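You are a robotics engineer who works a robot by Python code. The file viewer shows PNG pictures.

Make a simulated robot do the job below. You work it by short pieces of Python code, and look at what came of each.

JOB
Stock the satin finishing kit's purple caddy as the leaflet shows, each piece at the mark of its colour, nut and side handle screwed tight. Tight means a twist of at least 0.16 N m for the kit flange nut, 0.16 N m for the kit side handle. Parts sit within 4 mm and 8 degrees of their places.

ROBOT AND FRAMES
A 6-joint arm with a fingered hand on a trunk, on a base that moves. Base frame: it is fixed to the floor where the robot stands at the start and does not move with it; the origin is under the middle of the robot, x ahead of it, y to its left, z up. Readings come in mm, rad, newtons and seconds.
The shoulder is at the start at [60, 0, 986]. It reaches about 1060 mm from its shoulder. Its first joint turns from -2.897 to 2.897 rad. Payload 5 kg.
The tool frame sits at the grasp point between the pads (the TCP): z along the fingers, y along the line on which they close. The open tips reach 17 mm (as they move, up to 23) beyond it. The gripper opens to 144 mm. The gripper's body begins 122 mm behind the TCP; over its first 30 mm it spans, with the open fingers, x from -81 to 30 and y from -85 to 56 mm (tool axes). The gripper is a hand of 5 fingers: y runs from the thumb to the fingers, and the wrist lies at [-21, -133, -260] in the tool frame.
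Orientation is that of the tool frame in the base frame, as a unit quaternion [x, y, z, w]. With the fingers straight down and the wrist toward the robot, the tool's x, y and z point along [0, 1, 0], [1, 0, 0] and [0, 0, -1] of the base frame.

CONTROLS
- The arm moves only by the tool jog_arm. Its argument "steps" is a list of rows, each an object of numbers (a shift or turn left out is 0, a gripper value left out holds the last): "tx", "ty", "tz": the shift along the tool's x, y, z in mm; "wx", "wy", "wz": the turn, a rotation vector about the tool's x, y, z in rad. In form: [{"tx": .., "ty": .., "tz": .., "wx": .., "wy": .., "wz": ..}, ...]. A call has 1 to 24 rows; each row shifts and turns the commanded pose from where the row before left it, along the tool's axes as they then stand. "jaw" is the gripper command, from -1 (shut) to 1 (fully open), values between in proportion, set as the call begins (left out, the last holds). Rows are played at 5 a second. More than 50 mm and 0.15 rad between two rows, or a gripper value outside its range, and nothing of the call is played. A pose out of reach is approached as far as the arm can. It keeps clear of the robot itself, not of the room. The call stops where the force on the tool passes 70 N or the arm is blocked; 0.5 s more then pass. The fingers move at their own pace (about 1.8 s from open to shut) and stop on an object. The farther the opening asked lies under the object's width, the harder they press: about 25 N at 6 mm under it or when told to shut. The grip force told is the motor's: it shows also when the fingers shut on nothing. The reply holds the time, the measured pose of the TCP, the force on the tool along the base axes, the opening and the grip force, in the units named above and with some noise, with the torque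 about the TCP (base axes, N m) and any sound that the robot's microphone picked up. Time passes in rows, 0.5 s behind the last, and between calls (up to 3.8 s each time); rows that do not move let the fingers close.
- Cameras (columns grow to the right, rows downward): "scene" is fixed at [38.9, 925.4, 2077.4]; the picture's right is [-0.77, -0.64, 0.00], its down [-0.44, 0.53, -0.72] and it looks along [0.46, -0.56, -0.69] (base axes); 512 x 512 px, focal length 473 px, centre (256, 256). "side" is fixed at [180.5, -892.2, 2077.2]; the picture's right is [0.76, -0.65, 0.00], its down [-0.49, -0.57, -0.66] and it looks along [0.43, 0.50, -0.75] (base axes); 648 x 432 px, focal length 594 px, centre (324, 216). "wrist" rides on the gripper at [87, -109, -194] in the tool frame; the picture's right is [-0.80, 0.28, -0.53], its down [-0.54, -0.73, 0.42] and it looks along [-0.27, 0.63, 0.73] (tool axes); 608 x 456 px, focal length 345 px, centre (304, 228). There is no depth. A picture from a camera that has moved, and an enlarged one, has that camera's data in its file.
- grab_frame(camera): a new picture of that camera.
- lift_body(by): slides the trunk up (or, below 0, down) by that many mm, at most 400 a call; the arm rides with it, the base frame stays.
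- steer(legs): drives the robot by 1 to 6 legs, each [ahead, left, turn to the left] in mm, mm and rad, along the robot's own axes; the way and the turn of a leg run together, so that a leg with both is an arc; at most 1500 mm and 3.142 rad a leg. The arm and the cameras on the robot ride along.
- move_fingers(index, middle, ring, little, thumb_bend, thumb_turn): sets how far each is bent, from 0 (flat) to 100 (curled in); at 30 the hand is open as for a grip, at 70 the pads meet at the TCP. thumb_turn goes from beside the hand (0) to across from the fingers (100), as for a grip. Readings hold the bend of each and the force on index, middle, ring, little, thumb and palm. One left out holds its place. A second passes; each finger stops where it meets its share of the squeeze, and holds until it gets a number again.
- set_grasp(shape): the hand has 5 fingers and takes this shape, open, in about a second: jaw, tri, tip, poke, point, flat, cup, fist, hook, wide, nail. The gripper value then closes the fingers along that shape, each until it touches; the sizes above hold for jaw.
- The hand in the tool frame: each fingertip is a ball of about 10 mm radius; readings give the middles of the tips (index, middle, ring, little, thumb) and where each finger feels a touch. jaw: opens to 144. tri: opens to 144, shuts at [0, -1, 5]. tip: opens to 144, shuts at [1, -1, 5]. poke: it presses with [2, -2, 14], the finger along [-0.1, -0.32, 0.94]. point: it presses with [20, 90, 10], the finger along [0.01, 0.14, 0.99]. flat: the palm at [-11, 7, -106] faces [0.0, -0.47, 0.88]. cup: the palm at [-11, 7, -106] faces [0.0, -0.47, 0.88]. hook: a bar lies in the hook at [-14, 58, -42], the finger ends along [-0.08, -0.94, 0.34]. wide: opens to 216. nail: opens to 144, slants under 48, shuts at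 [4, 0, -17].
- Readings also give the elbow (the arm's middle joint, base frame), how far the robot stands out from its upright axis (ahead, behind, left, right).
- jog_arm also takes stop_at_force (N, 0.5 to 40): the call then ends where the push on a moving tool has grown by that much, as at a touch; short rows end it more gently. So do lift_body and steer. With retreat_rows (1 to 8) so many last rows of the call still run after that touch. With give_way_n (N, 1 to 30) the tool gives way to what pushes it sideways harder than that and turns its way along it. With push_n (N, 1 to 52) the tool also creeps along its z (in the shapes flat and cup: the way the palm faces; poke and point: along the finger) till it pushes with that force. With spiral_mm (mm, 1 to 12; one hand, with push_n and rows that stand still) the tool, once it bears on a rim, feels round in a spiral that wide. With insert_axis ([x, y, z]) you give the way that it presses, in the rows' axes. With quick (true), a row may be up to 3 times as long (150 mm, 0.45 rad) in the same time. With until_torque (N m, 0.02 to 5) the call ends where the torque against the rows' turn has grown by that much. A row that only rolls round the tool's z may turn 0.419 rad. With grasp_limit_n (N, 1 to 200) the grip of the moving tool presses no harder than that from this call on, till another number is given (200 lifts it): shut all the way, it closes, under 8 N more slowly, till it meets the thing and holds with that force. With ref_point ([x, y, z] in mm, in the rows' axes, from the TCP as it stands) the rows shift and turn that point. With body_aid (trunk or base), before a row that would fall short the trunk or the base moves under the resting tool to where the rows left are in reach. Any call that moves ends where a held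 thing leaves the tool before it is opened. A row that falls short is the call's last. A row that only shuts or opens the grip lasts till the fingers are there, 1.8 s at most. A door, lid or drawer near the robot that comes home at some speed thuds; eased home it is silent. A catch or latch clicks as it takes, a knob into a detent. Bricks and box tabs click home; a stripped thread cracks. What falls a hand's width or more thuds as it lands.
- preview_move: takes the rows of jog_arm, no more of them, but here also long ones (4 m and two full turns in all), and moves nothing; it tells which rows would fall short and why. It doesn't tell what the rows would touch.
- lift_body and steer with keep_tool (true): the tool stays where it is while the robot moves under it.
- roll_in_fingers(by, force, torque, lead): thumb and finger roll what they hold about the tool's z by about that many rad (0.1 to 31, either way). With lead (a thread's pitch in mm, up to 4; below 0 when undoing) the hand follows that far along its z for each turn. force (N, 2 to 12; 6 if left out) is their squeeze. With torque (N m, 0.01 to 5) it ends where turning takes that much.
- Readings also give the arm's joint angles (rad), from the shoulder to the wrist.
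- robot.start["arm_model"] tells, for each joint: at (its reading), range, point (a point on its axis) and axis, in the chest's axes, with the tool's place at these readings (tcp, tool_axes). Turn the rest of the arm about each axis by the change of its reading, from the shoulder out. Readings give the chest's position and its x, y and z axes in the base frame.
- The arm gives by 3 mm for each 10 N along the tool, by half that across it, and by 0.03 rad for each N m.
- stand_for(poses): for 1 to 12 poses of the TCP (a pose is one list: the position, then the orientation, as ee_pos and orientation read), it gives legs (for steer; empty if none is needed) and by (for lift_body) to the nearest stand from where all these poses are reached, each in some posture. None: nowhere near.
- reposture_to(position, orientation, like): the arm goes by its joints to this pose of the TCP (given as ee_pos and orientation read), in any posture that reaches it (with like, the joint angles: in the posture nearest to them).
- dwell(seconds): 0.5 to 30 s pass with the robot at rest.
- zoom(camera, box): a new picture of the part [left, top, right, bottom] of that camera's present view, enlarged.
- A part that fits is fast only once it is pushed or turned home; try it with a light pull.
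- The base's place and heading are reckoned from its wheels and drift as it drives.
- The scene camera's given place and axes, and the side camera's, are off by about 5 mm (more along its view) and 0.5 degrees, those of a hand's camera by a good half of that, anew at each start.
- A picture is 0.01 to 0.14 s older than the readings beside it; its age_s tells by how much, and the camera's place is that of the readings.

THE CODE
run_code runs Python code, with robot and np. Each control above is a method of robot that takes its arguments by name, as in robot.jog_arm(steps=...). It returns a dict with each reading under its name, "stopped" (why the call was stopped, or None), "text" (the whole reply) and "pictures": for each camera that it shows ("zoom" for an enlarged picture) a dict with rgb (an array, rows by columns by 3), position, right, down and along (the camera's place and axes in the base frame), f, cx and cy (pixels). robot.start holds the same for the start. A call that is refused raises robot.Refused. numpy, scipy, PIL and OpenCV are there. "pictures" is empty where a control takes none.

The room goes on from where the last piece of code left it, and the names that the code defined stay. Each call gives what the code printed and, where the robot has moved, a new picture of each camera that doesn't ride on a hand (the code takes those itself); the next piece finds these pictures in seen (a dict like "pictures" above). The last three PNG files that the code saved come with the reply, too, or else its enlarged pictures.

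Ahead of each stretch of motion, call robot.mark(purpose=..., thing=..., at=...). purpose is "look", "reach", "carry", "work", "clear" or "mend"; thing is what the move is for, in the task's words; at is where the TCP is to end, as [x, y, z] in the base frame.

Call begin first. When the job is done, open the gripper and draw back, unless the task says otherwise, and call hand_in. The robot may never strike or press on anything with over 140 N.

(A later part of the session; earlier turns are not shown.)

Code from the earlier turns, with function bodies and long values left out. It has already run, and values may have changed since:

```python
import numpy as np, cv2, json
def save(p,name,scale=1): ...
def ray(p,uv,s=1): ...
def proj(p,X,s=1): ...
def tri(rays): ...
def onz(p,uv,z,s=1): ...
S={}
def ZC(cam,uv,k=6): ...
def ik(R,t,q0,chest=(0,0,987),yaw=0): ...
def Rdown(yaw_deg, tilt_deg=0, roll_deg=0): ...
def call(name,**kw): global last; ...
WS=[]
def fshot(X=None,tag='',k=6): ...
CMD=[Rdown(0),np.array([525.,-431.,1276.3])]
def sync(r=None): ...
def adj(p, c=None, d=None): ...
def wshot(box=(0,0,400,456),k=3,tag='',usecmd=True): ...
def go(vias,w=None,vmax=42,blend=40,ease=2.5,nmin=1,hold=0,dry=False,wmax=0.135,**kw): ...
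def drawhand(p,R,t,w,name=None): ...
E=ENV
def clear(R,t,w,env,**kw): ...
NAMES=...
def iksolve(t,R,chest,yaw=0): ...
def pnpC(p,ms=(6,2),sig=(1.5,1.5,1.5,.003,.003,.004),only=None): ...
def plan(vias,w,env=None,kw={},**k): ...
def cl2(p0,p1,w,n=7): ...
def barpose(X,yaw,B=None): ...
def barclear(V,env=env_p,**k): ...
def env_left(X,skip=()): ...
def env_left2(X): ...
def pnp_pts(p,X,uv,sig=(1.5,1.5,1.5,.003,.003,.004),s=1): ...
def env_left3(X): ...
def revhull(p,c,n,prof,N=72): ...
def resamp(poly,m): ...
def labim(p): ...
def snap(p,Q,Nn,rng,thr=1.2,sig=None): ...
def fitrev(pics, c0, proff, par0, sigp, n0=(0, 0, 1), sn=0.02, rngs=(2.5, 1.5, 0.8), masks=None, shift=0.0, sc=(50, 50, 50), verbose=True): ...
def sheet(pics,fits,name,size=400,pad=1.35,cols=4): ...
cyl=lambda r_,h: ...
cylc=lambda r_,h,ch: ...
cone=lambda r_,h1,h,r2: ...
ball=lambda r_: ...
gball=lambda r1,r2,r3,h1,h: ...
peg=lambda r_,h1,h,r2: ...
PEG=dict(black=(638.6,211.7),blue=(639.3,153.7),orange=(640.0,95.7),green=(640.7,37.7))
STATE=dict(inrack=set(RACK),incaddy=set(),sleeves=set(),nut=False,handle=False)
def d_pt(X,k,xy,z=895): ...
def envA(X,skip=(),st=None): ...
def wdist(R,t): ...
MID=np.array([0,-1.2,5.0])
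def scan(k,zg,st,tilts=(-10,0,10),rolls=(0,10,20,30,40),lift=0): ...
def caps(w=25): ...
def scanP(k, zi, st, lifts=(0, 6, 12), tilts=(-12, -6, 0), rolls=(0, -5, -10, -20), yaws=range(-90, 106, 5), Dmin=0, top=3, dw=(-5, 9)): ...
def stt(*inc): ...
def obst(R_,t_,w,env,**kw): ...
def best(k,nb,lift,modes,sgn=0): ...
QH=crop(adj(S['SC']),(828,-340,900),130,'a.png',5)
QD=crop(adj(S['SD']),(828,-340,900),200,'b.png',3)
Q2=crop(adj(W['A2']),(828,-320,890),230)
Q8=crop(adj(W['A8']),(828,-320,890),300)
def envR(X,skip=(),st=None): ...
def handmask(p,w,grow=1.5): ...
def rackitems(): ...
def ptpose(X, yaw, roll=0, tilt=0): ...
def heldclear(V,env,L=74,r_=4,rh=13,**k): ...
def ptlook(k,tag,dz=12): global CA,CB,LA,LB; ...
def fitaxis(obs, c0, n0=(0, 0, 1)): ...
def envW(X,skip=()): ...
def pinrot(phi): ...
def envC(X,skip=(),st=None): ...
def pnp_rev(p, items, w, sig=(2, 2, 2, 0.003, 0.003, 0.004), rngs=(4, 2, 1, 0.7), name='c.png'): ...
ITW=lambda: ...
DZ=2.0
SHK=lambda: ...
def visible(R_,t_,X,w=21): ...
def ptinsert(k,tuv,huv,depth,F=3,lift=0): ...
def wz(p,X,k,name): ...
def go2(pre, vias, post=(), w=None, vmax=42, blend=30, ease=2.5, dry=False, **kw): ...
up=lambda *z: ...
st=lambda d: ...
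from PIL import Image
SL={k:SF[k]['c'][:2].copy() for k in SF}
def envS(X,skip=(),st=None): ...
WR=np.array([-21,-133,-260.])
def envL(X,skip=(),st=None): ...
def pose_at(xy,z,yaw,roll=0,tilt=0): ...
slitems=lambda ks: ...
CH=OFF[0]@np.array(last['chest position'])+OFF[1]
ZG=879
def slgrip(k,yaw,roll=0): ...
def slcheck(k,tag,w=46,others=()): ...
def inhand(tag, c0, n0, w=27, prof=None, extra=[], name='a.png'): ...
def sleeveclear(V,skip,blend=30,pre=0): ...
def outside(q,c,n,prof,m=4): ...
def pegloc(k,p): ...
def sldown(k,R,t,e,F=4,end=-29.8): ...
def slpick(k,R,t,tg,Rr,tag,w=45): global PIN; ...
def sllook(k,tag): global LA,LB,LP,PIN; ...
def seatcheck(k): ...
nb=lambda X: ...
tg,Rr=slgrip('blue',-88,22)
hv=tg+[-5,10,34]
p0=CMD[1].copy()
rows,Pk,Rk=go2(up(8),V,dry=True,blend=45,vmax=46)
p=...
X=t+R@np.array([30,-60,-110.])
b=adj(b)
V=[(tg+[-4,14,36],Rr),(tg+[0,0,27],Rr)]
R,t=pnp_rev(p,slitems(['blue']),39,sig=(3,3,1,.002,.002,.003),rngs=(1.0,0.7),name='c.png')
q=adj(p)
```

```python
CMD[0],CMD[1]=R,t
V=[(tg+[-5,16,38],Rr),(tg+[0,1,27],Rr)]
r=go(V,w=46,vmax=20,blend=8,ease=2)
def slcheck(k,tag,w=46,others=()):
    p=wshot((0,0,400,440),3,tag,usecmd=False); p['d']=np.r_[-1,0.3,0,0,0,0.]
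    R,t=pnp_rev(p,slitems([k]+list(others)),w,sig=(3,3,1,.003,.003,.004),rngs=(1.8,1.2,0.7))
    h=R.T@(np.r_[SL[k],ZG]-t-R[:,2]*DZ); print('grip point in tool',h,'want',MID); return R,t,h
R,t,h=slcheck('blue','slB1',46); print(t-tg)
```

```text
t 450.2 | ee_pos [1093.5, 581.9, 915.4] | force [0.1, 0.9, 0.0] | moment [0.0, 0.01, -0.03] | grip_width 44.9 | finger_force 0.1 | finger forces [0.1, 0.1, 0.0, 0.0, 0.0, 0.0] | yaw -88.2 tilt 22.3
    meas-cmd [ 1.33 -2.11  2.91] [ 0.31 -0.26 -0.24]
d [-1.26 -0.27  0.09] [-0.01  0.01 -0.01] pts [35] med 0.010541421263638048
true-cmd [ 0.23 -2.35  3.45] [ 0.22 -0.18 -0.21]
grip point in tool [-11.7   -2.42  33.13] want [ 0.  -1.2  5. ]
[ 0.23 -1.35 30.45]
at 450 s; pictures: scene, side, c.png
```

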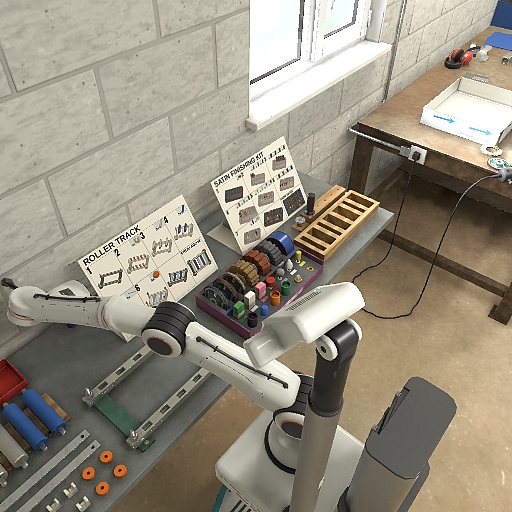

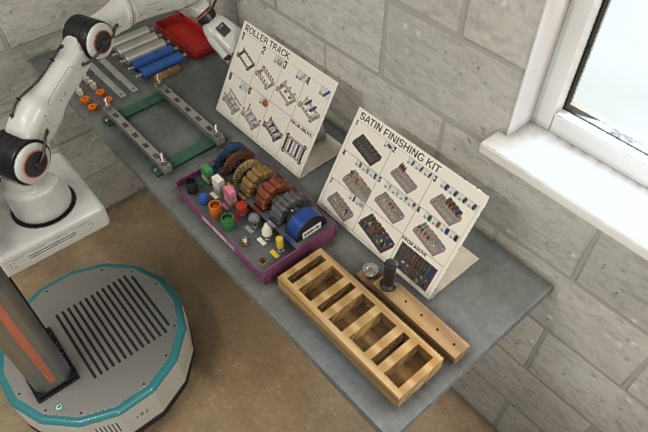

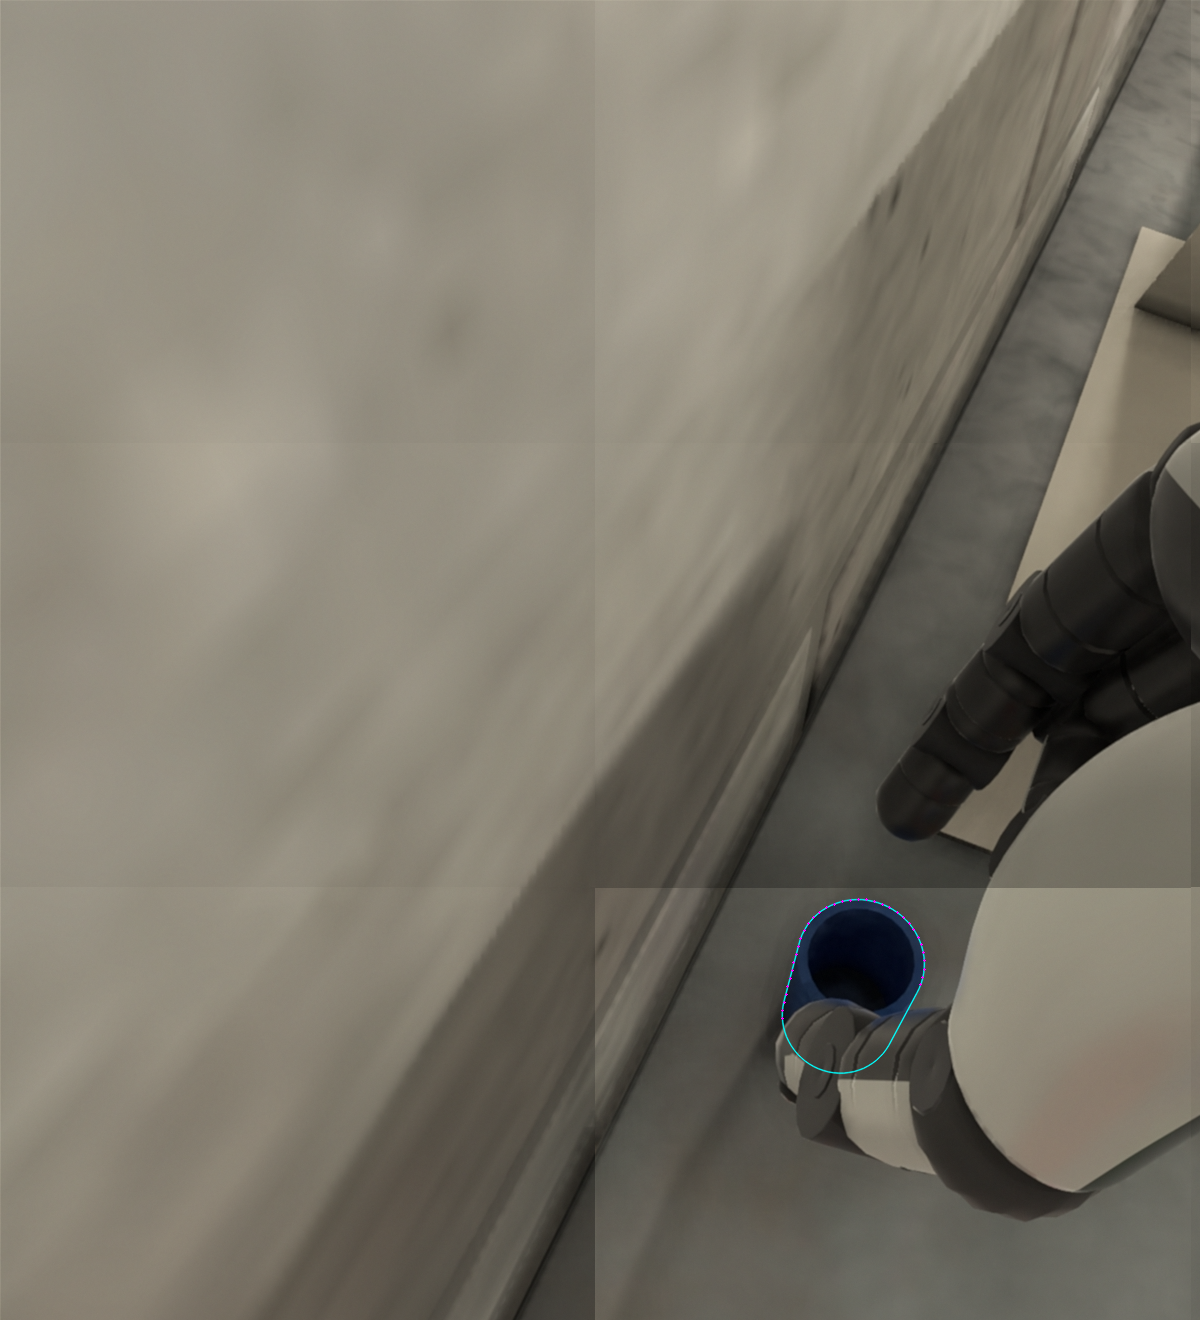

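```python
slpick('blue',R,t,tg,Rr,'slB2',w=46)
```

```text
t 451.4 | ee_pos [1093.3, 583.3, 883.1] | force [-0.3, 0.8, -0.5] | moment [0.03, 0.0, 0.02] | grip_width 44.9 | finger_force 0.1 | finger forces [0.0, 0.0, 0.1, 0.1, 0.1, 0.0] | yaw -87.7 tilt 22.0
    meas-cmd [ 1.13  0.29 -2.39] [ 0.19 -0.03  0.33]
d [-1.52 -0.83 -0.12] [-0.01  0.02 -0.01] pts [45] med 0.05309474646606348
true-cmd [-0.02  0.16 -2.37] [ 0.14 -0.05  0.34]
grip point in tool [ 0.9  -1.01  2.81] want [ 0.  -1.2  5. ]
t 452.6 | ee_pos [1091.9, 582.6, 886.2] | force [0.2, 0.3, -0.7] | moment [0.01, 0.0, -0.03] | grip_width 28.2 | finger_force 9.6 | finger forces [6.8, 0.0, 0.0, 0.0, 6.9, 0.1] | yaw -87.8 tilt 22.0
    mean force: [0.1, -0.29, -0.03] / touch: [[-1.8, 15.4, 5.2], -, -, -, [1.4, -16.6, 4.7]]
    meas-cmd [-0.27 -0.37  0.72] [ 0.08  0.02 -0.12]
c [1100.4   571.16  847.69] n [ 0.   -0.01  1.  ] par [] shifts  pts [39] med 0.02888104195063906
in tool [-11.47  -0.63  36.13] [ 0.38  0.01 -0.93]
[-11.94  -1.12  36.47]
at 453 s; pictures: scene, side, c.png, a.png
```

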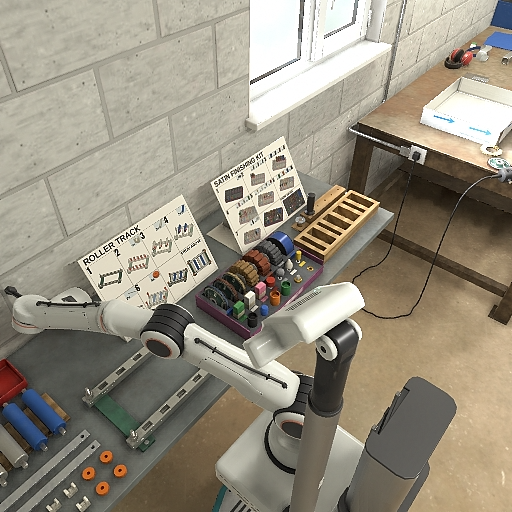

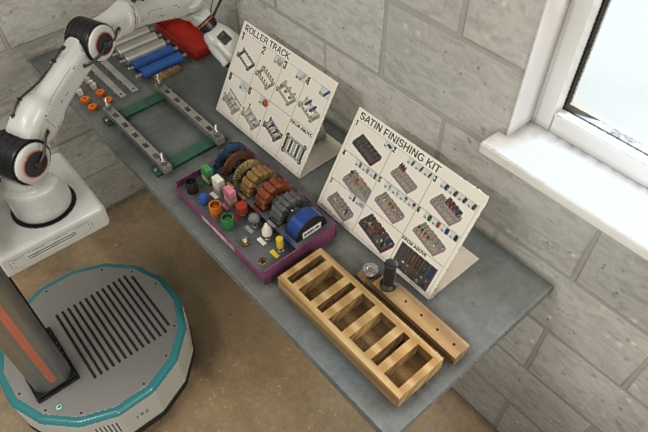

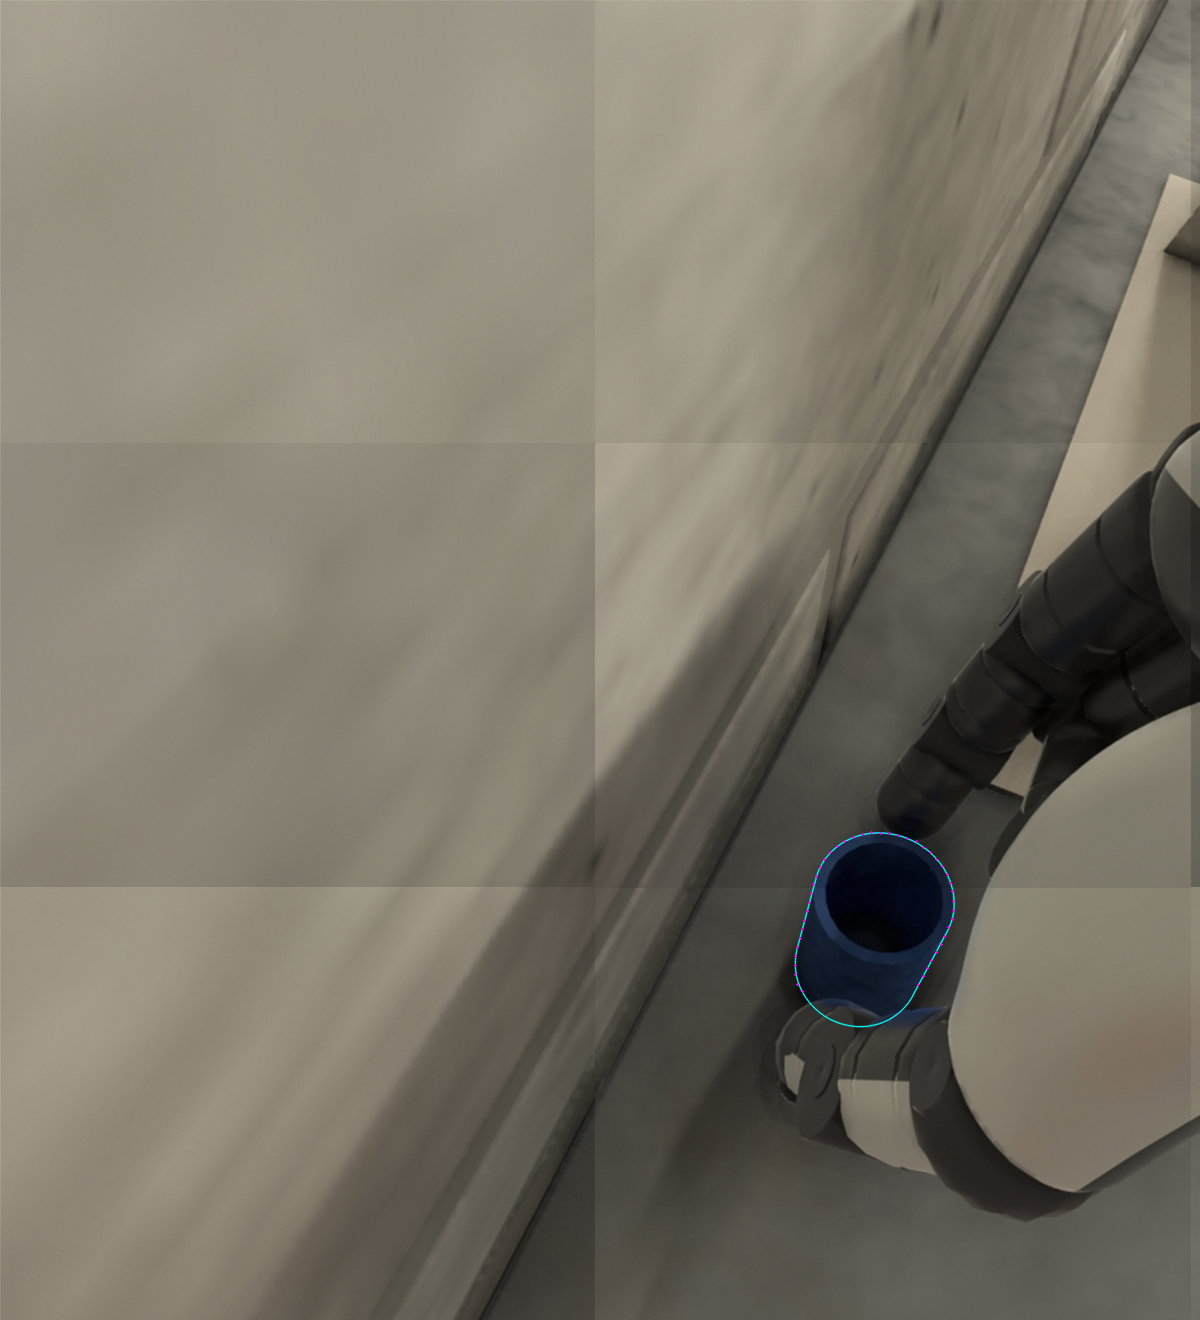

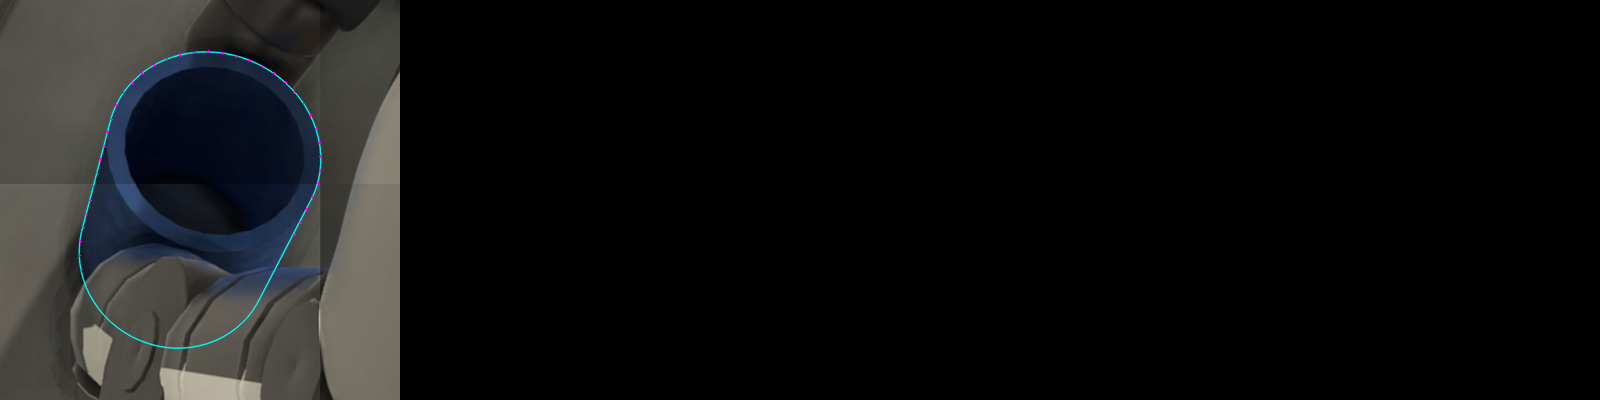

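```python
sc=dict(seen['scene'],cam='scene'); 
print('cable',[onz(sc,uv,0).round() for uv in((353,281),(368,268),(386,254),(380,317),(400,316),(420,299),(433,262))])
STUD=np.array([641.8,-33.]); INS=np.array([642.5,-108.3]); NUT=np.array([828.3,-303.8]); HAN=np.array([828.3,-366.])
S4=dict(STATE,sleeves={'black','green','orange','blue'})
print('nut pick')
for yaw in list(range(-165,-119,5))+[40,45,50,55,60]:
    tt,Rr_=pose_at(NUT,882,yaw); print(yaw,[(round(float(c[0]),1),c[1],NAMES[c[2]]) for c in(clear(Rr_,tt,50,envR,skip=('nut',)),clear(Rr_,tt+[0,0,30],50,envR,skip=('nut',)))])
print('stud')
nd=lambda X:{a:b for a,b in envS(X,skip=('stud',),st=S4).items() if a not in('low','deck','front','bench')}
print(list(envS(np.zeros((1,3)),skip=('stud',),st=S4)))
for yaw in list(range(-140,-39,10))+[50,60,70,110,120,130]:
    print(yaw,[(round(float(c[0]),1),c[1],NAMES[c[2]]) for c in(clear(*pose_at(STUD,z,yaw)[::-1],w,nd) for z,w in((904,36),(895,36),(895,46)))])
```

```text
cable [array([ 837., -949.,    0.]), array([  824., -1103.,     0.]), array([  799., -1287.,     0.]), array([ 576., -807.,    0.]), array([ 494., -885.,    0.]), array([  464., -1073.,     0.]), array([  538., -1409.,     0.])]
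nut pick
-165 [(-5.2, 'wrack', 'idx0'), (11.8, 'wrack', 'idx0')]
-160 [(-3.8, 'wrack', 'idx0'), (12.5, 'wrack', 'idx0')]
-155 [(-2.0, 'wrack', 'idx0'), (13.5, 'wrack', 'idx0')]
-150 [(0.1, 'wrack', 'idx0'), (14.6, 'wrack', 'idx0')]
-145 [(1.3, 'prack', 'idx0'), (15.9, 'wrack', 'idx0')]
-140 [(-1.7, 'prack', 'idx0'), (11.4, 'handle', 'idx2')]
-135 [(-4.4, 'prack', 'idx0'), (6.9, 'handle', 'idx2')]
-130 [(-6.5, 'prack', 'idx0'), (2.3, 'handle', 'idx2')]
-125 [(-8.4, 'prack', 'idx0'), (-2.2, 'handle', 'idx2')]
-120 [(-9.6, 'handle', 'idx2'), (-6.6, 'handle', 'idx2')]
40 [(-3.1, 'prack', 'th0'), (8.3, 'handle', 'l2')]
45 [(-5.8, 'prack', 'th0'), (12.3, 'handle', 'th1')]
50 [(-7.8, 'prack', 'th0'), (7.9, 'handle', 'th1')]
55 [(-9.4, 'prack', 'th0'), (3.5, 'handle', 'th1')]
60 [(-10.0, 'prack', 'th0'), (-0.9, 'handle', 'th1')]
stud
['low', 'top', 'side', 'bl', 'br', 'ye', 'ta', 're', 'gr', 'ro', 'bar_green', 'bar_white', 'bar_pink', 'peg_black', 'peg_blue', 'peg_orange', 'peg_green', 'pt_grey', 'pt_red', 'pt_yel', 'pt_white', 'sideR', 'front', 'RT', 'SF', 'wall', 'bench', 'sill', 'stand', 'railF', 'railB', 'pin0', 'pin1', 'pin2', 'pin3', 'tray', 'rollers']
-140 [(2.0, 'pt_grey', 'th0'), (-2.0, 'pt_grey', 'th0'), (-5.0, 'pt_grey', 'th0')]
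-130 [(5.2, 'pt_grey', 'th0'), (1.8, 'pt_grey', 'th0'), (-0.4, 'pt_grey', 'th0')]
-120 [(9.9, 'pt_grey', 'th0'), (7.3, 'pt_grey', 'th0'), (5.9, 'pt_grey', 'th0')]
-110 [(8.0, 'peg_green', 'th0'), (5.9, 'peg_green', 'th1'), (3.7, 'peg_green', 'th1')]
-100 [(4.4, 'peg_green', 'th0'), (2.0, 'peg_green', 'th1'), (-0.8, 'peg_green', 'th1')]
-90 [(3.0, 'peg_green', 'th0'), (0.4, 'peg_green', 'th1'), (-2.7, 'peg_green', 'th0')]
-80 [(4.0, 'peg_green', 'th0'), (1.5, 'peg_green', 'th1'), (-1.4, 'peg_green', 'th1')]
-70 [(7.2, 'peg_green', 'th0'), (5.1, 'peg_green', 'th1'), (2.7, 'peg_green', 'th1')]
-60 [(11.7, 'pt_white', 'idx0'), (9.6, 'pt_white', 'idx1'), (8.8, 'peg_green', 'th1')]
-50 [(5.4, 'pt_white', 'idx0'), (2.8, 'pt_white', 'idx1'), (1.5, 'pt_white', 'idx1')]
-40 [(-0.3, 'pt_white', 'idx1'), (-3.0, 'pt_white', 'idx1'), (-5.6, 'pt_white', 'idx1')]
50 [(4.2, 'pt_grey', 'idx0'), (2.9, 'pt_grey', 'idx0'), (0.1, 'pt_grey', 'idx0')]
60 [(10.3, 'peg_green', 'idx1'), (7.8, 'pt_grey', 'm0'), (6.4, 'peg_green', 'idx1')]
70 [(4.8, 'peg_green', 'idx1'), (2.3, 'peg_green', 'idx1'), (-0.7, 'peg_green', 'idx1')]
110 [(8.1, 'peg_green', 'idx1'), (7.2, 'peg_green', 'idx1'), (4.5, 'peg_green', 'idx1')]
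120 [(13.9, 'pt_white', 'th0'), (8.4, 'peg_green', 'm0'), (8.4, 'peg_green', 'm0')]
130 [(8.3, 'pt_white', 'th0'), (6.0, 'pt_white', 'th0'), (4.4, 'pt_white', 'th0')]
at 453 s; pictures: none, as the robot has not moved
```

```python
for nm in('Q2','Q8','QH','QD','STUDPIC'):
    v=globals()[nm]; print(nm,type(v),(v['rgb'].shape,np.round(v['position']),round(v['f'])) if isinstance(v,dict) else len(v))
def cr(q,X,halfmm,size=500):
    ppm=q['f']/((np.array(X,float)-q['position'])@q['along']); uv=proj(q,np.array(X,float)); h=halfmm*ppm; s=size/(2*h)
    M=np.array([[s,0,-(uv[0]-h)*s+0.5*s-0.5],[0,s,-(uv[1]-h)*s+0.5*s-0.5]]); im=cv2.warpAffine(np.ascontiguousarray(q['rgb']),M,(size,size),flags=cv2.INTER_CUBIC)
    o=dict(q); o.pop('lab',None); o.update(rgb=im,f=q['f']*s,cx=(q['cx']-(uv[0]-h))*s,cy=(q['cy']-(uv[1]-h))*s); return o
X=np.r_[NUT,878]; a,b=fshot(X); NP=[cr(x,X,36) for x in (Q2,Q8,QH,QD,adj(a),adj(b))]
Image.fromarray(np.vstack([np.hstack([x['rgb'] for x in NP[:3]]),np.hstack([x['rgb'] for x in NP[3:]])])).save('a.png')
```

```text
Q2 <class 'dict'> ((460, 460, 3), array([ 793., -201., 1200.]), 1035)
Q8 <class 'dict'> ((600, 485, 3), array([ 788., -260., 1189.]), 1035)
QH <class 'dict'> ((260, 260, 3), array([  40.,  926., 2073.]), 2840)
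QD <class 'dict'> ((400, 400, 3), array([ 184., -893., 2075.]), 3561)
STUDPIC <class 'list'> 2
at 453 s; pictures: a.png
```

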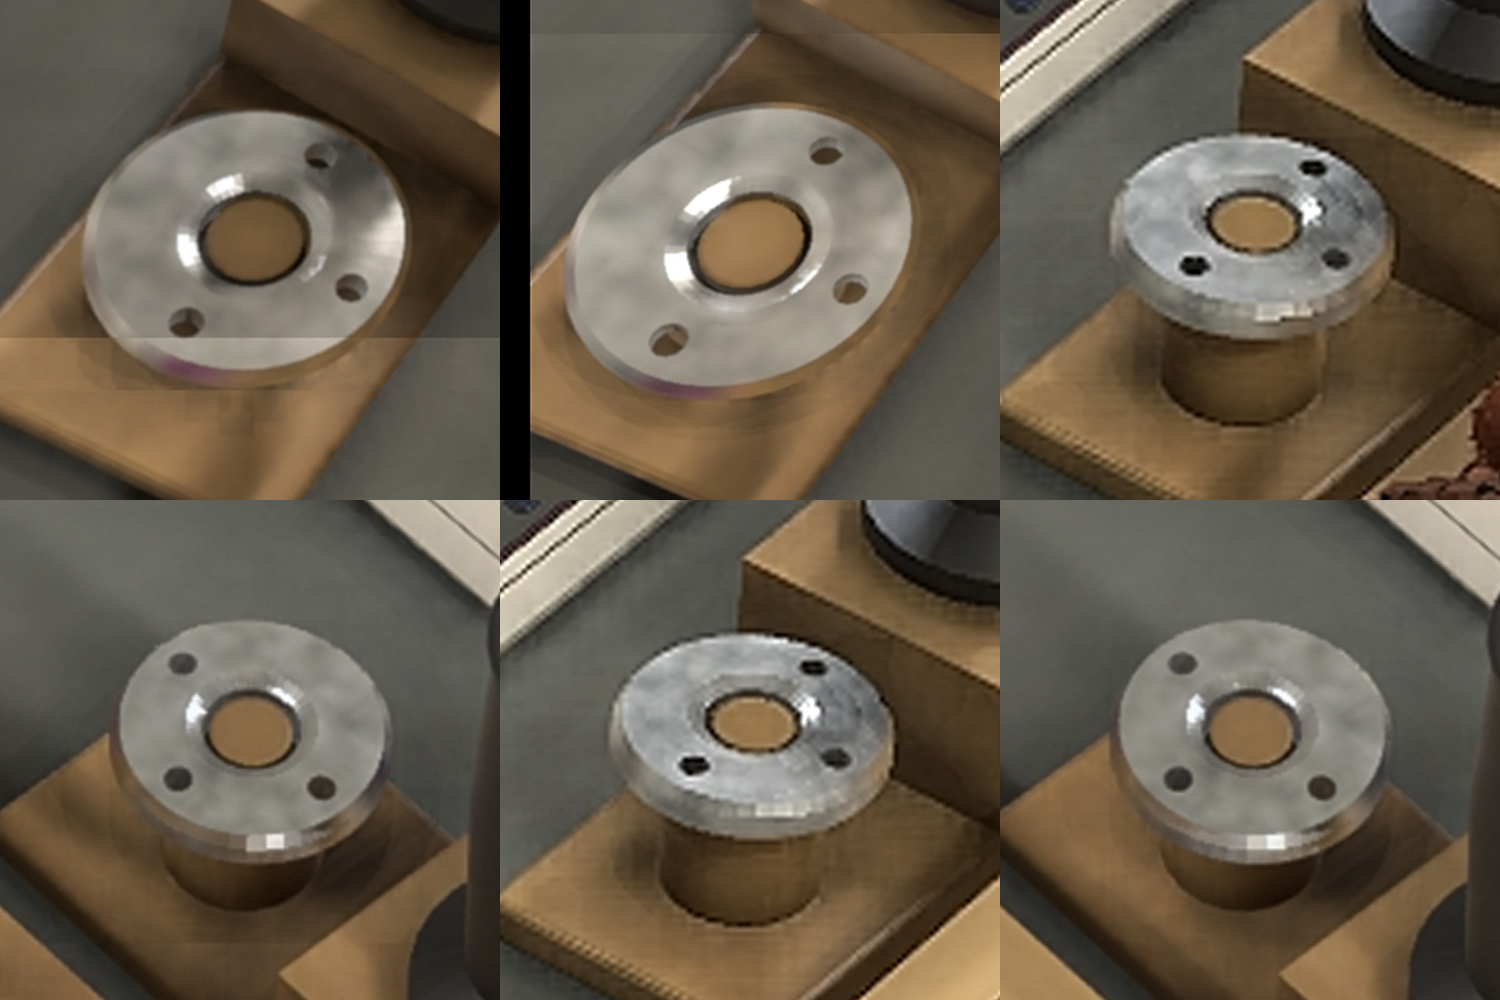

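```python
nutp=lambda r_,h,c:[(r_,0),(r_,h-c),(r_-c,h)]
for x in NP: labim(x)
fn=fitrev(NP,np.r_[NUT,877],nutp,[20.5,6.5,1.3],[2,2,0.5],sn=0.002,rngs=(1.5,1,0.6),shift=0.4); sheet(NP[:4],[dict(fn,hulls=fn['hulls'][:4],ob=fn['ob'][:4])],'a.png')
hs=[]
for ua,ub in(((693,765),(1182,664)),((812,666),(1322,787)),((837,757),(1178,779))):
    P_,e=tri([ray(NP[4],(ua[0]-500,ua[1]-500),1),ray(NP[5],(ub[0]-1000,ub[1]-500),1)]); print(P_.round(2),np.round(e,2))
print(tri([ray(NP[4],(252,224),1),ray(NP[5],(251,231),1)]))
X=np.r_[STUD,892]; a,b=fshot(X); SPIC=[cr(adj(a),X,26,700),cr(adj(b),X,26,700)]
Image.fromarray(np.hstack([x['rgb'] for x in SPIC])).save('b.png')
```

```text
c [ 828.42 -303.85  877.55] n [0. 0. 1.] par [19.87  6.33  1.44] shifts [-0.2  0.2 -0.2  0.6  0.2 -0.2  0.   0.   0.2 -0.2  0.   0. ] pts [55, 53, 57, 55, 59, 58] med 0.09261994048512287
[ 828.24 -289.37  884.13] [0.25 0.25]
[ 828.37 -318.41  884.36] [0.21 0.21]
[ 813.61 -304.05  884.41] [0.13 0.13]
(array([ 828.3 , -303.84,  882.71]), [np.float64(0.179446294830745), np.float64(0.17944629483098326)])
at 453 s; pictures: a.png, b.png
```

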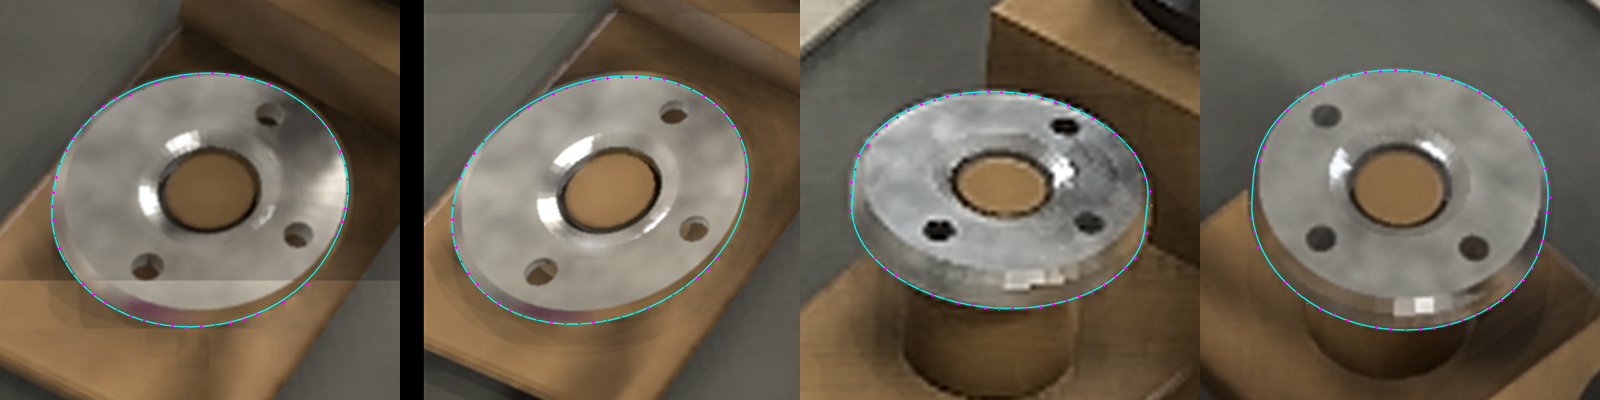

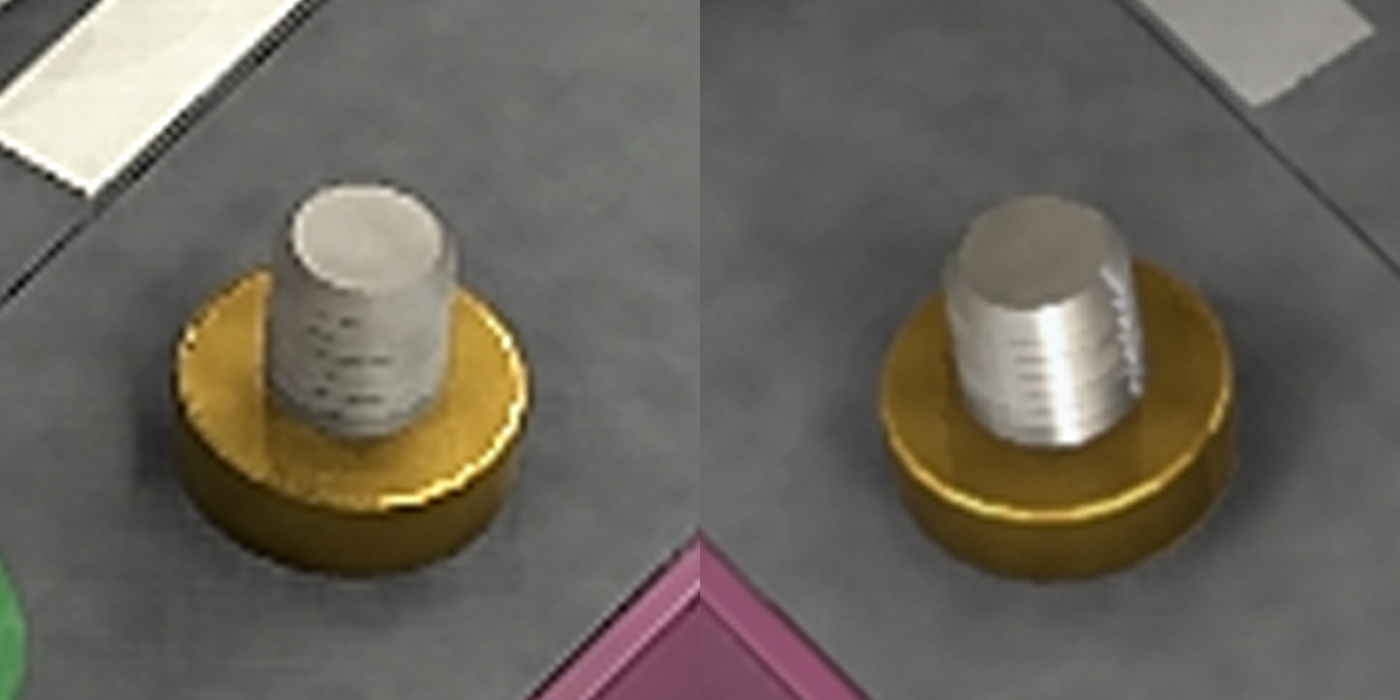

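```python
print('stud top',tri([ray(SPIC[0],(366,238),1),ray(SPIC[1],(336,251),1)])); print('collar top',tri([ray(SPIC[0],(351,378),1),ray(SPIC[1],(357,387),1)]))
def sfpt(u,v): return E['SF_TL']+u*(E['SF_TR']-E['SF_TL'])+v*(E['SF_BL']-E['SF_TL'])
def rect(q,u0,u1,v0,v1,W=700):
    H=int(W*(v1-v0)*300/((u1-u0)*420)); src=np.float32([proj(q,sfpt(u,v)) for u,v in((u0,v0),(u1,v0),(u1,v1),(u0,v1))])-0.5
    return cv2.warpPerspective(np.ascontiguousarray(q['rgb']),cv2.getPerspectiveTransform(src,np.float32([(0,0),(W,0),(W,H),(0,H)])),(W,H),flags=cv2.INTER_CUBIC)
for nm,(u0,u1) in(('a.png',(0.02,0.35)),('b.png',(0.34,0.67))):
    cand=[]
    for i,p_ in enumerate(WS):
        q=adj(p_); X=sfpt((u0+u1)/2,0.83); uv=proj(q,X); z=(X-q['position'])@q['along']; H_,W_=q['rgb'].shape[:2]
        if z>0 and 100<uv[0]<min(W_,1000)-100 and 100<uv[1]<min(H_,900)-100: cand.append((q['f']/z,i))
    cand.sort(reverse=True); print([(round(a,1),WS[i]['tag']) for a,i in cand[:8]])
    ims=[rect(adj(WS[i]),u0,u1,0.68,0.98) for _,i in cand[:4]]
    Image.fromarray(np.vstack([np.hstack(ims[:2]),np.hstack(ims[2:4])])).save(nm)
```

```text
stud top (array([641.77, -33.41, 903.8 ]), [np.float64(0.0448614103362642), np.float64(0.044861410336126936)])
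collar top (array([641.71, -33.65, 888.35]), [np.float64(0.21872925724631465), np.float64(0.21872925724638678)])
[(np.float64(4.6), 'ptW5'), (np.float64(4.5), 'ptW4'), (np.float64(4.5), 'pt4yel'), (np.float64(4.5), 'ptY5'), (np.float64(4.3), 'ptW3'), (np.float64(4.2), 'ptY2'), (np.float64(4.2), 'ptW2'), (np.float64(4.2), 'pt3yel')]
[(np.float64(3.2), 'pt4yel'), (np.float64(3.2), 'ptY5'), (np.float64(3.1), 'ptW3'), (np.float64(3.0), 'ptY2'), (np.float64(3.0), 'ptW2'), (np.float64(3.0), 'pt3yel'), (np.float64(2.6), 'pt4white'), (np.float64(2.6), 'ptWp')]
at 453 s; pictures: a.png, b.png
```

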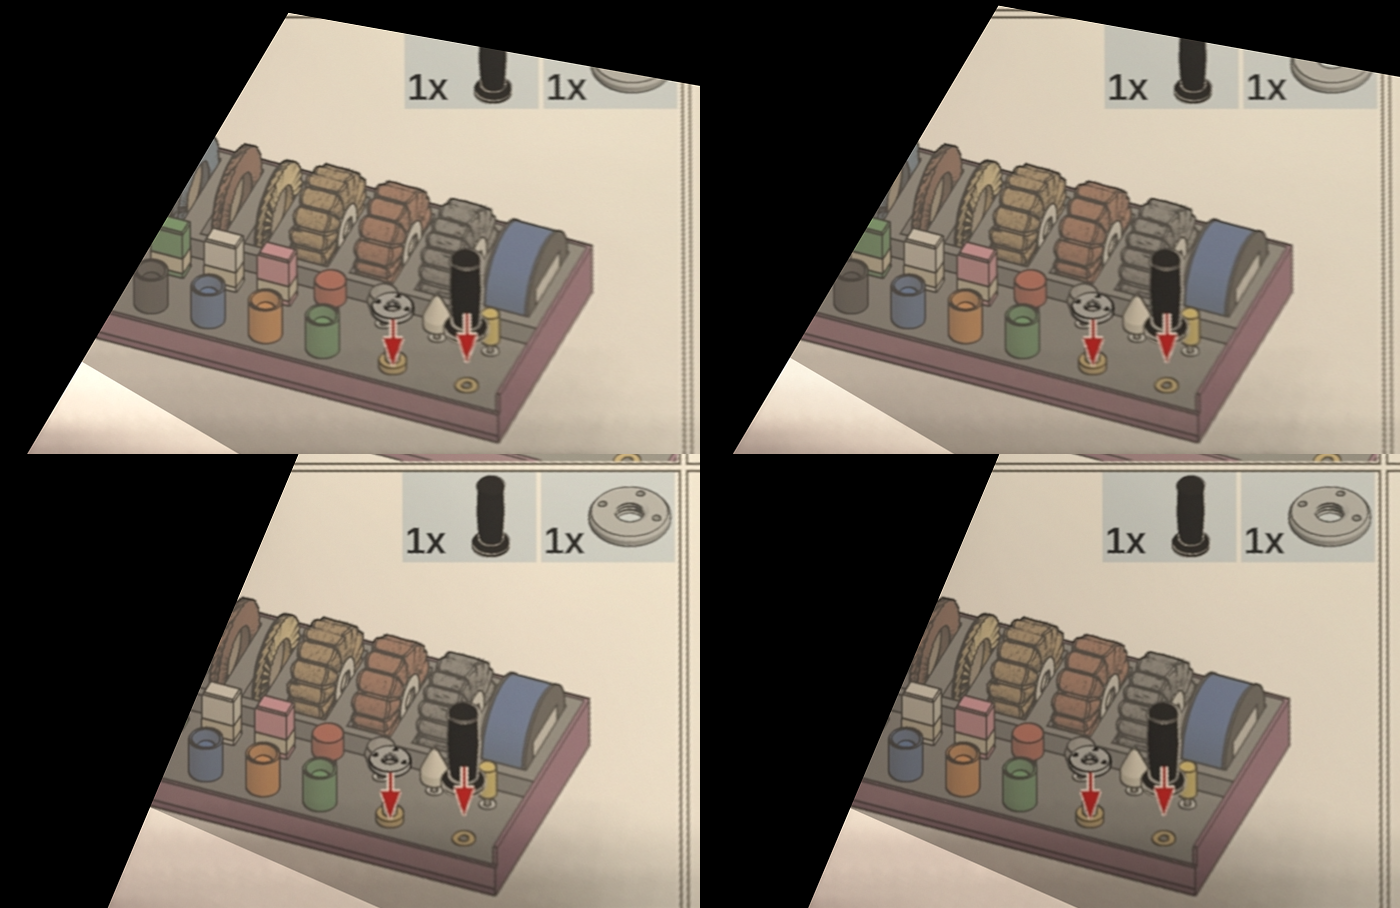

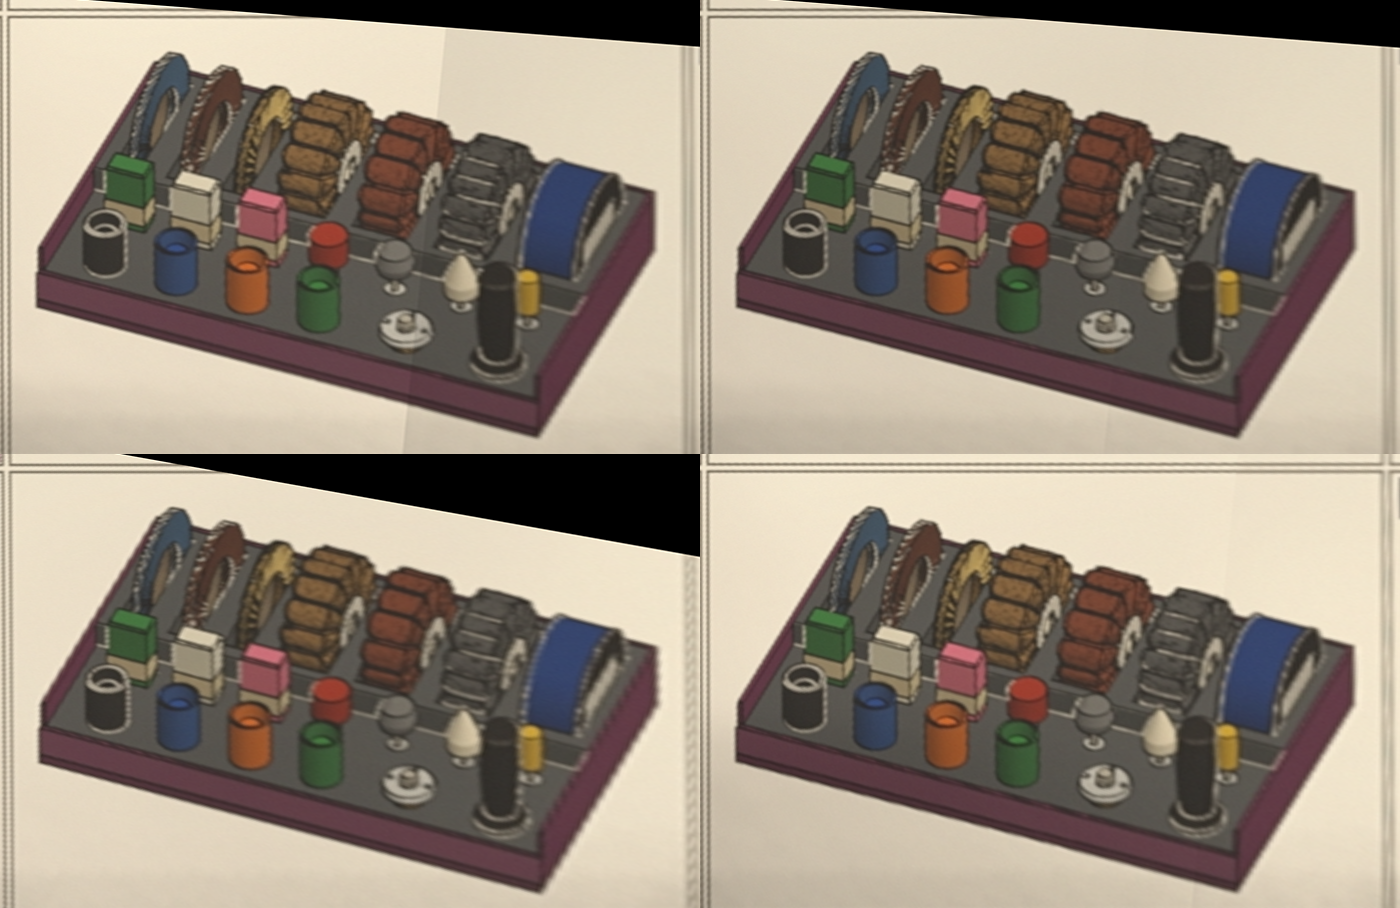

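```python
STUD=np.array([641.75,-33.5]); NUT=np.array([828.35,-303.85])
S3=dict(STATE)
for yaw in(-58,-55,-52,-49,-46):
    tt,Rp=ptpose(np.r_[PEG['blue'],881],yaw,22); tt=tt+Rp[:,2]*DZ
    print(yaw,[(round(float(c[0]),1),c[1],NAMES[c[2]]) for c in(clear(Rp,tt,26,envS,skip=('peg_blue','blue')),clear(Rp,tt,37,envS,skip=('peg_blue','blue')))])
PO3={'blue':ptpose(np.r_[PEG['blue'],881],-52,22),'blue hi':ptpose(np.r_[PEG['blue'],975],-52,22),'nut':pose_at(NUT,881,-147),'nut hi':pose_at(NUT,985,-147),'stud':pose_at(STUD,895,-61),'handle':pose_at(HAN,958,-60),'ins':pose_at(INS,958,-60),'ins hi':pose_at(INS,1030,-60)}
for st_ in((170,-100),(190,-130),(150,-120)):
    ch=np.array([*st_,1066.]); print(st_)
    for k,(tt,Rr_) in PO3.items():
        q,e=iksolve(tt,Rr_,ch)
        if e>1: q,e=ik(Rr_,tt,[0.3,0.8,0,1.1,-1.0,1.5,2.3],chest=ch)
        print('   %-8s wd %3d'%(k,np.linalg.norm(tt+Rr_@WR-ch-[60,0,0])),np.round(q,2),round(e,1))
```

```text
-58 [(3.3, 'peg_orange', 'idx0'), (1.3, 'peg_orange', 'idx0')]
-55 [(4.8, 'peg_orange', 'idx0'), (3.1, 'peg_orange', 'idx0')]
-52 [(6.4, 'peg_orange', 'idx0'), (5.1, 'peg_orange', 'idx0')]
-49 [(8.0, 'peg_orange', 'idx0'), (7.1, 'peg_orange', 'idx0')]
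-46 [(9.0, 'peg_orange', 'r0'), (7.8, 'bar_pink', 'idx1')]
(170, -100)
   blue     wd 376 [-0.89  0.04  0.    2.33 -1.3   1.02  2.38] 0.0
   blue hi  wd 408 [-0.89 -0.13  0.    2.24 -1.21  1.21  2.06] 0.0
   nut      wd 711 [ 0.16  0.93  0.    0.98 -1.16  2.14  1.7 ] 0.0
   nut hi   wd 730 [ 0.16  0.87  0.    0.83 -1.41  2.47  1.39] 0.0
   stud     wd 383 [-0.48  0.03  0.    2.31 -1.13  1.13  1.78] 0.0
   handle   wd 561 [ 0.31  0.36  0.    1.71 -0.9   0.8   0.99] 0.0
   ins      wd 376 [-0.28 -0.17  0.    2.33 -1.1   1.13  1.48] 0.0
   ins hi   wd 411 [-0.28 -0.26  0.    2.23 -1.08  1.31  1.27] 0.0
(190, -130)
   blue     wd 388 [-0.98  0.07  0.    2.3  -1.28  1.09  2.4 ] 0.0
   blue hi  wd 419 [-0.98 -0.09  0.    2.2  -1.21  1.28  2.1 ] 0.0
   nut      wd 687 [ 0.12  0.84  0.    1.13 -1.1   2.07  1.8 ] 0.0
   nut hi   wd 707 [ 0.12  0.76  0.    1.01 -1.31  2.38  1.53] 0.0
   stud     wd 381 [-0.58  0.02  0.    2.32 -1.11  1.19  1.82] 0.0
   handle   wd 535 [ 0.26  0.28  0.    1.81 -0.94  0.81  1.06] 0.0
   ins      wd 368 [-0.38 -0.19  0.    2.36 -1.1   1.21  1.53] 0.0
   ins hi   wd 404 [-0.38 -0.28  0.    2.25 -1.1   1.39  1.32] 0.0
(150, -120)
   blue     wd 404 [-0.88  0.11  0.    2.25 -1.29  1.03  2.36] 0.0
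   blue hi  wd 433 [-0.88 -0.05  0.    2.16 -1.21  1.2   2.06] 0.0
   nut      wd 728 [ 0.13  1.    0.    0.85 -1.21  2.24  1.65] 0.0
   nut hi   wd 746 [ 0.13  0.96  0.    0.68 -1.53  2.63  1.26] 0.0
   stud     wd 409 [-0.5   0.1   0.    2.23 -1.12  1.16  1.77] 0.0
   handle   wd 574 [ 0.26  0.39  0.    1.66 -0.92  0.85  1.01] 0.0
   ins      wd 399 [-0.32 -0.09  0.    2.26 -1.1   1.16  1.5 ] 0.0
   ins hi   wd 432 [-0.32 -0.18  0.    2.16 -1.08  1.33  1.29] 0.0
at 453 s; pictures: none, as the robot has not moved
```

```python
p0=CMD[1].copy(); th,Rp=ptpose(np.r_[PEG['blue'],968],-48,22); drv=np.array([175,-105.])-CH[:2]; tc=th-np.r_[drv,0]; print(drv,tc)
V=[(p0+[-2,12,24],None),(p0+[-45,70,80],None),(np.array([880,690,1008.]),Rdown(-68,0,22)),(tc,Rp)]
sk=('blue',); c=plan(V,27,envS,kw=dict(skip=sk),blend=20); sleeveclear(V,sk,20); rows,_,_=go2(up(5),V,dry=True,blend=20)
print([round(clear(Rp,tc+np.r_[drv,0]*s,27,envS,skip=sk)[0]) for s in np.linspace(0,1,12)])
assert c>12
robot.mark(purpose='carry',thing='blue sleeve',at=[round(x) for x in th-[0,0,87]])
r=go2(up(5),V,blend=20)
assert r['stopped'] is None and r['grip_width']>22
r=call('steer',legs=[[float(drv[0]),float(drv[1]),0]]); print(r['stopped'],r['robot x, y, heading'],r['chest position']); sync(r); STAND=4
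p=wshot((0,0,400,440),3,'E0',usecmd=False); save(p,'c.png',1); pnpC(p,ms=(20,6,2),sig=(15,15,1.5,.002,.002,.02))
```

```text
[ -67.75 -534.18] [ 705.08  685.51 1005.78]
clear [19, 25, 27, 47, 72, 86, 100, 100, 91, 73, 65, 70, 81, 88, 79] min 19.1 bench th0
held [0, 11, 33, 54, 79, 89, 98, 94, 76, 52, 45, 45, 62, 79, 68]
15 rows; every row is in reach
fingertips at the last pose, as now bent (base frame): [[716.0, 682.0, 999.0], [667.0, 677.0, 1065.0], [645.0, 663.0, 1067.0], [631.0, 651.0, 1069.0], [684.0, 717.0, 1000.0]]
[79, 81, 105, 106, 105, 94, 80, 63, 69, 57, 59, 62]
t 456.8 | ee_pos [699.0, 699.1, 1006.1] | force [0.0, -0.8, 0.3] | moment [0.03, 0.03, -0.02] | grip_width 27.0 | finger_force 9.7 | finger forces [8.4, 0.0, 0.1, 0.0, 8.4, 0.0] | yaw -48.2 tilt 22.2
    touch: [[0.2, 15.2, 4.9], -, -, -, [2.5, -16.3, 4.6]]
    meas-cmd [-0.06  2.62  0.32] [-0.2  -0.09 -0.23]
t 460.1 | ee_pos [621.6, 169.9, 1005.7] | force [0.3, -0.2, -1.0] | moment [0.01, 0.01, 0.0] | grip_width 27.0 | finger_force 9.8 | finger forces [8.4, 0.0, 0.0, 0.1, 8.4, 0.0] | yaw -47.4 tilt 22.0
    touch: [[0.2, 15.5, 4.7], -, -, -, [1.7, -16.3, 5.1]]
None [163.1, -99.8, 0.008] [164.9, -100.0, 1067.7]
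marks {'sf00': 0.1, 'sf01': 0.0, 'sf02': 0.1, 'rt00': 0.2, 'rt01': 0.1, 'rt02': 0.1, 'sf10': 0.1, 'sf11': 0.1, 'sf12': 0.2, 'rt10': 0.0, 'rt11': 0.1, 'rt12': 0.2, 'sf20': 0.1, 'sf21': 0.0, 'sf22': 0.0, 'rt20': 0.0, 'rt21': 0.0, 'rt22': 1.5, 'g0': 0.1, 'g1': 0.1, 'g2': 0.1, 'g3': 0.1, 'g5': 0.0, 'g6': 0.7, 'g7': 0.6, 'g8': 0.2} d [ 5.43  3.14 -0.26] [ 0.03 -0.02 -0.17]
at 460 s; pictures: scene, side, c.png
```

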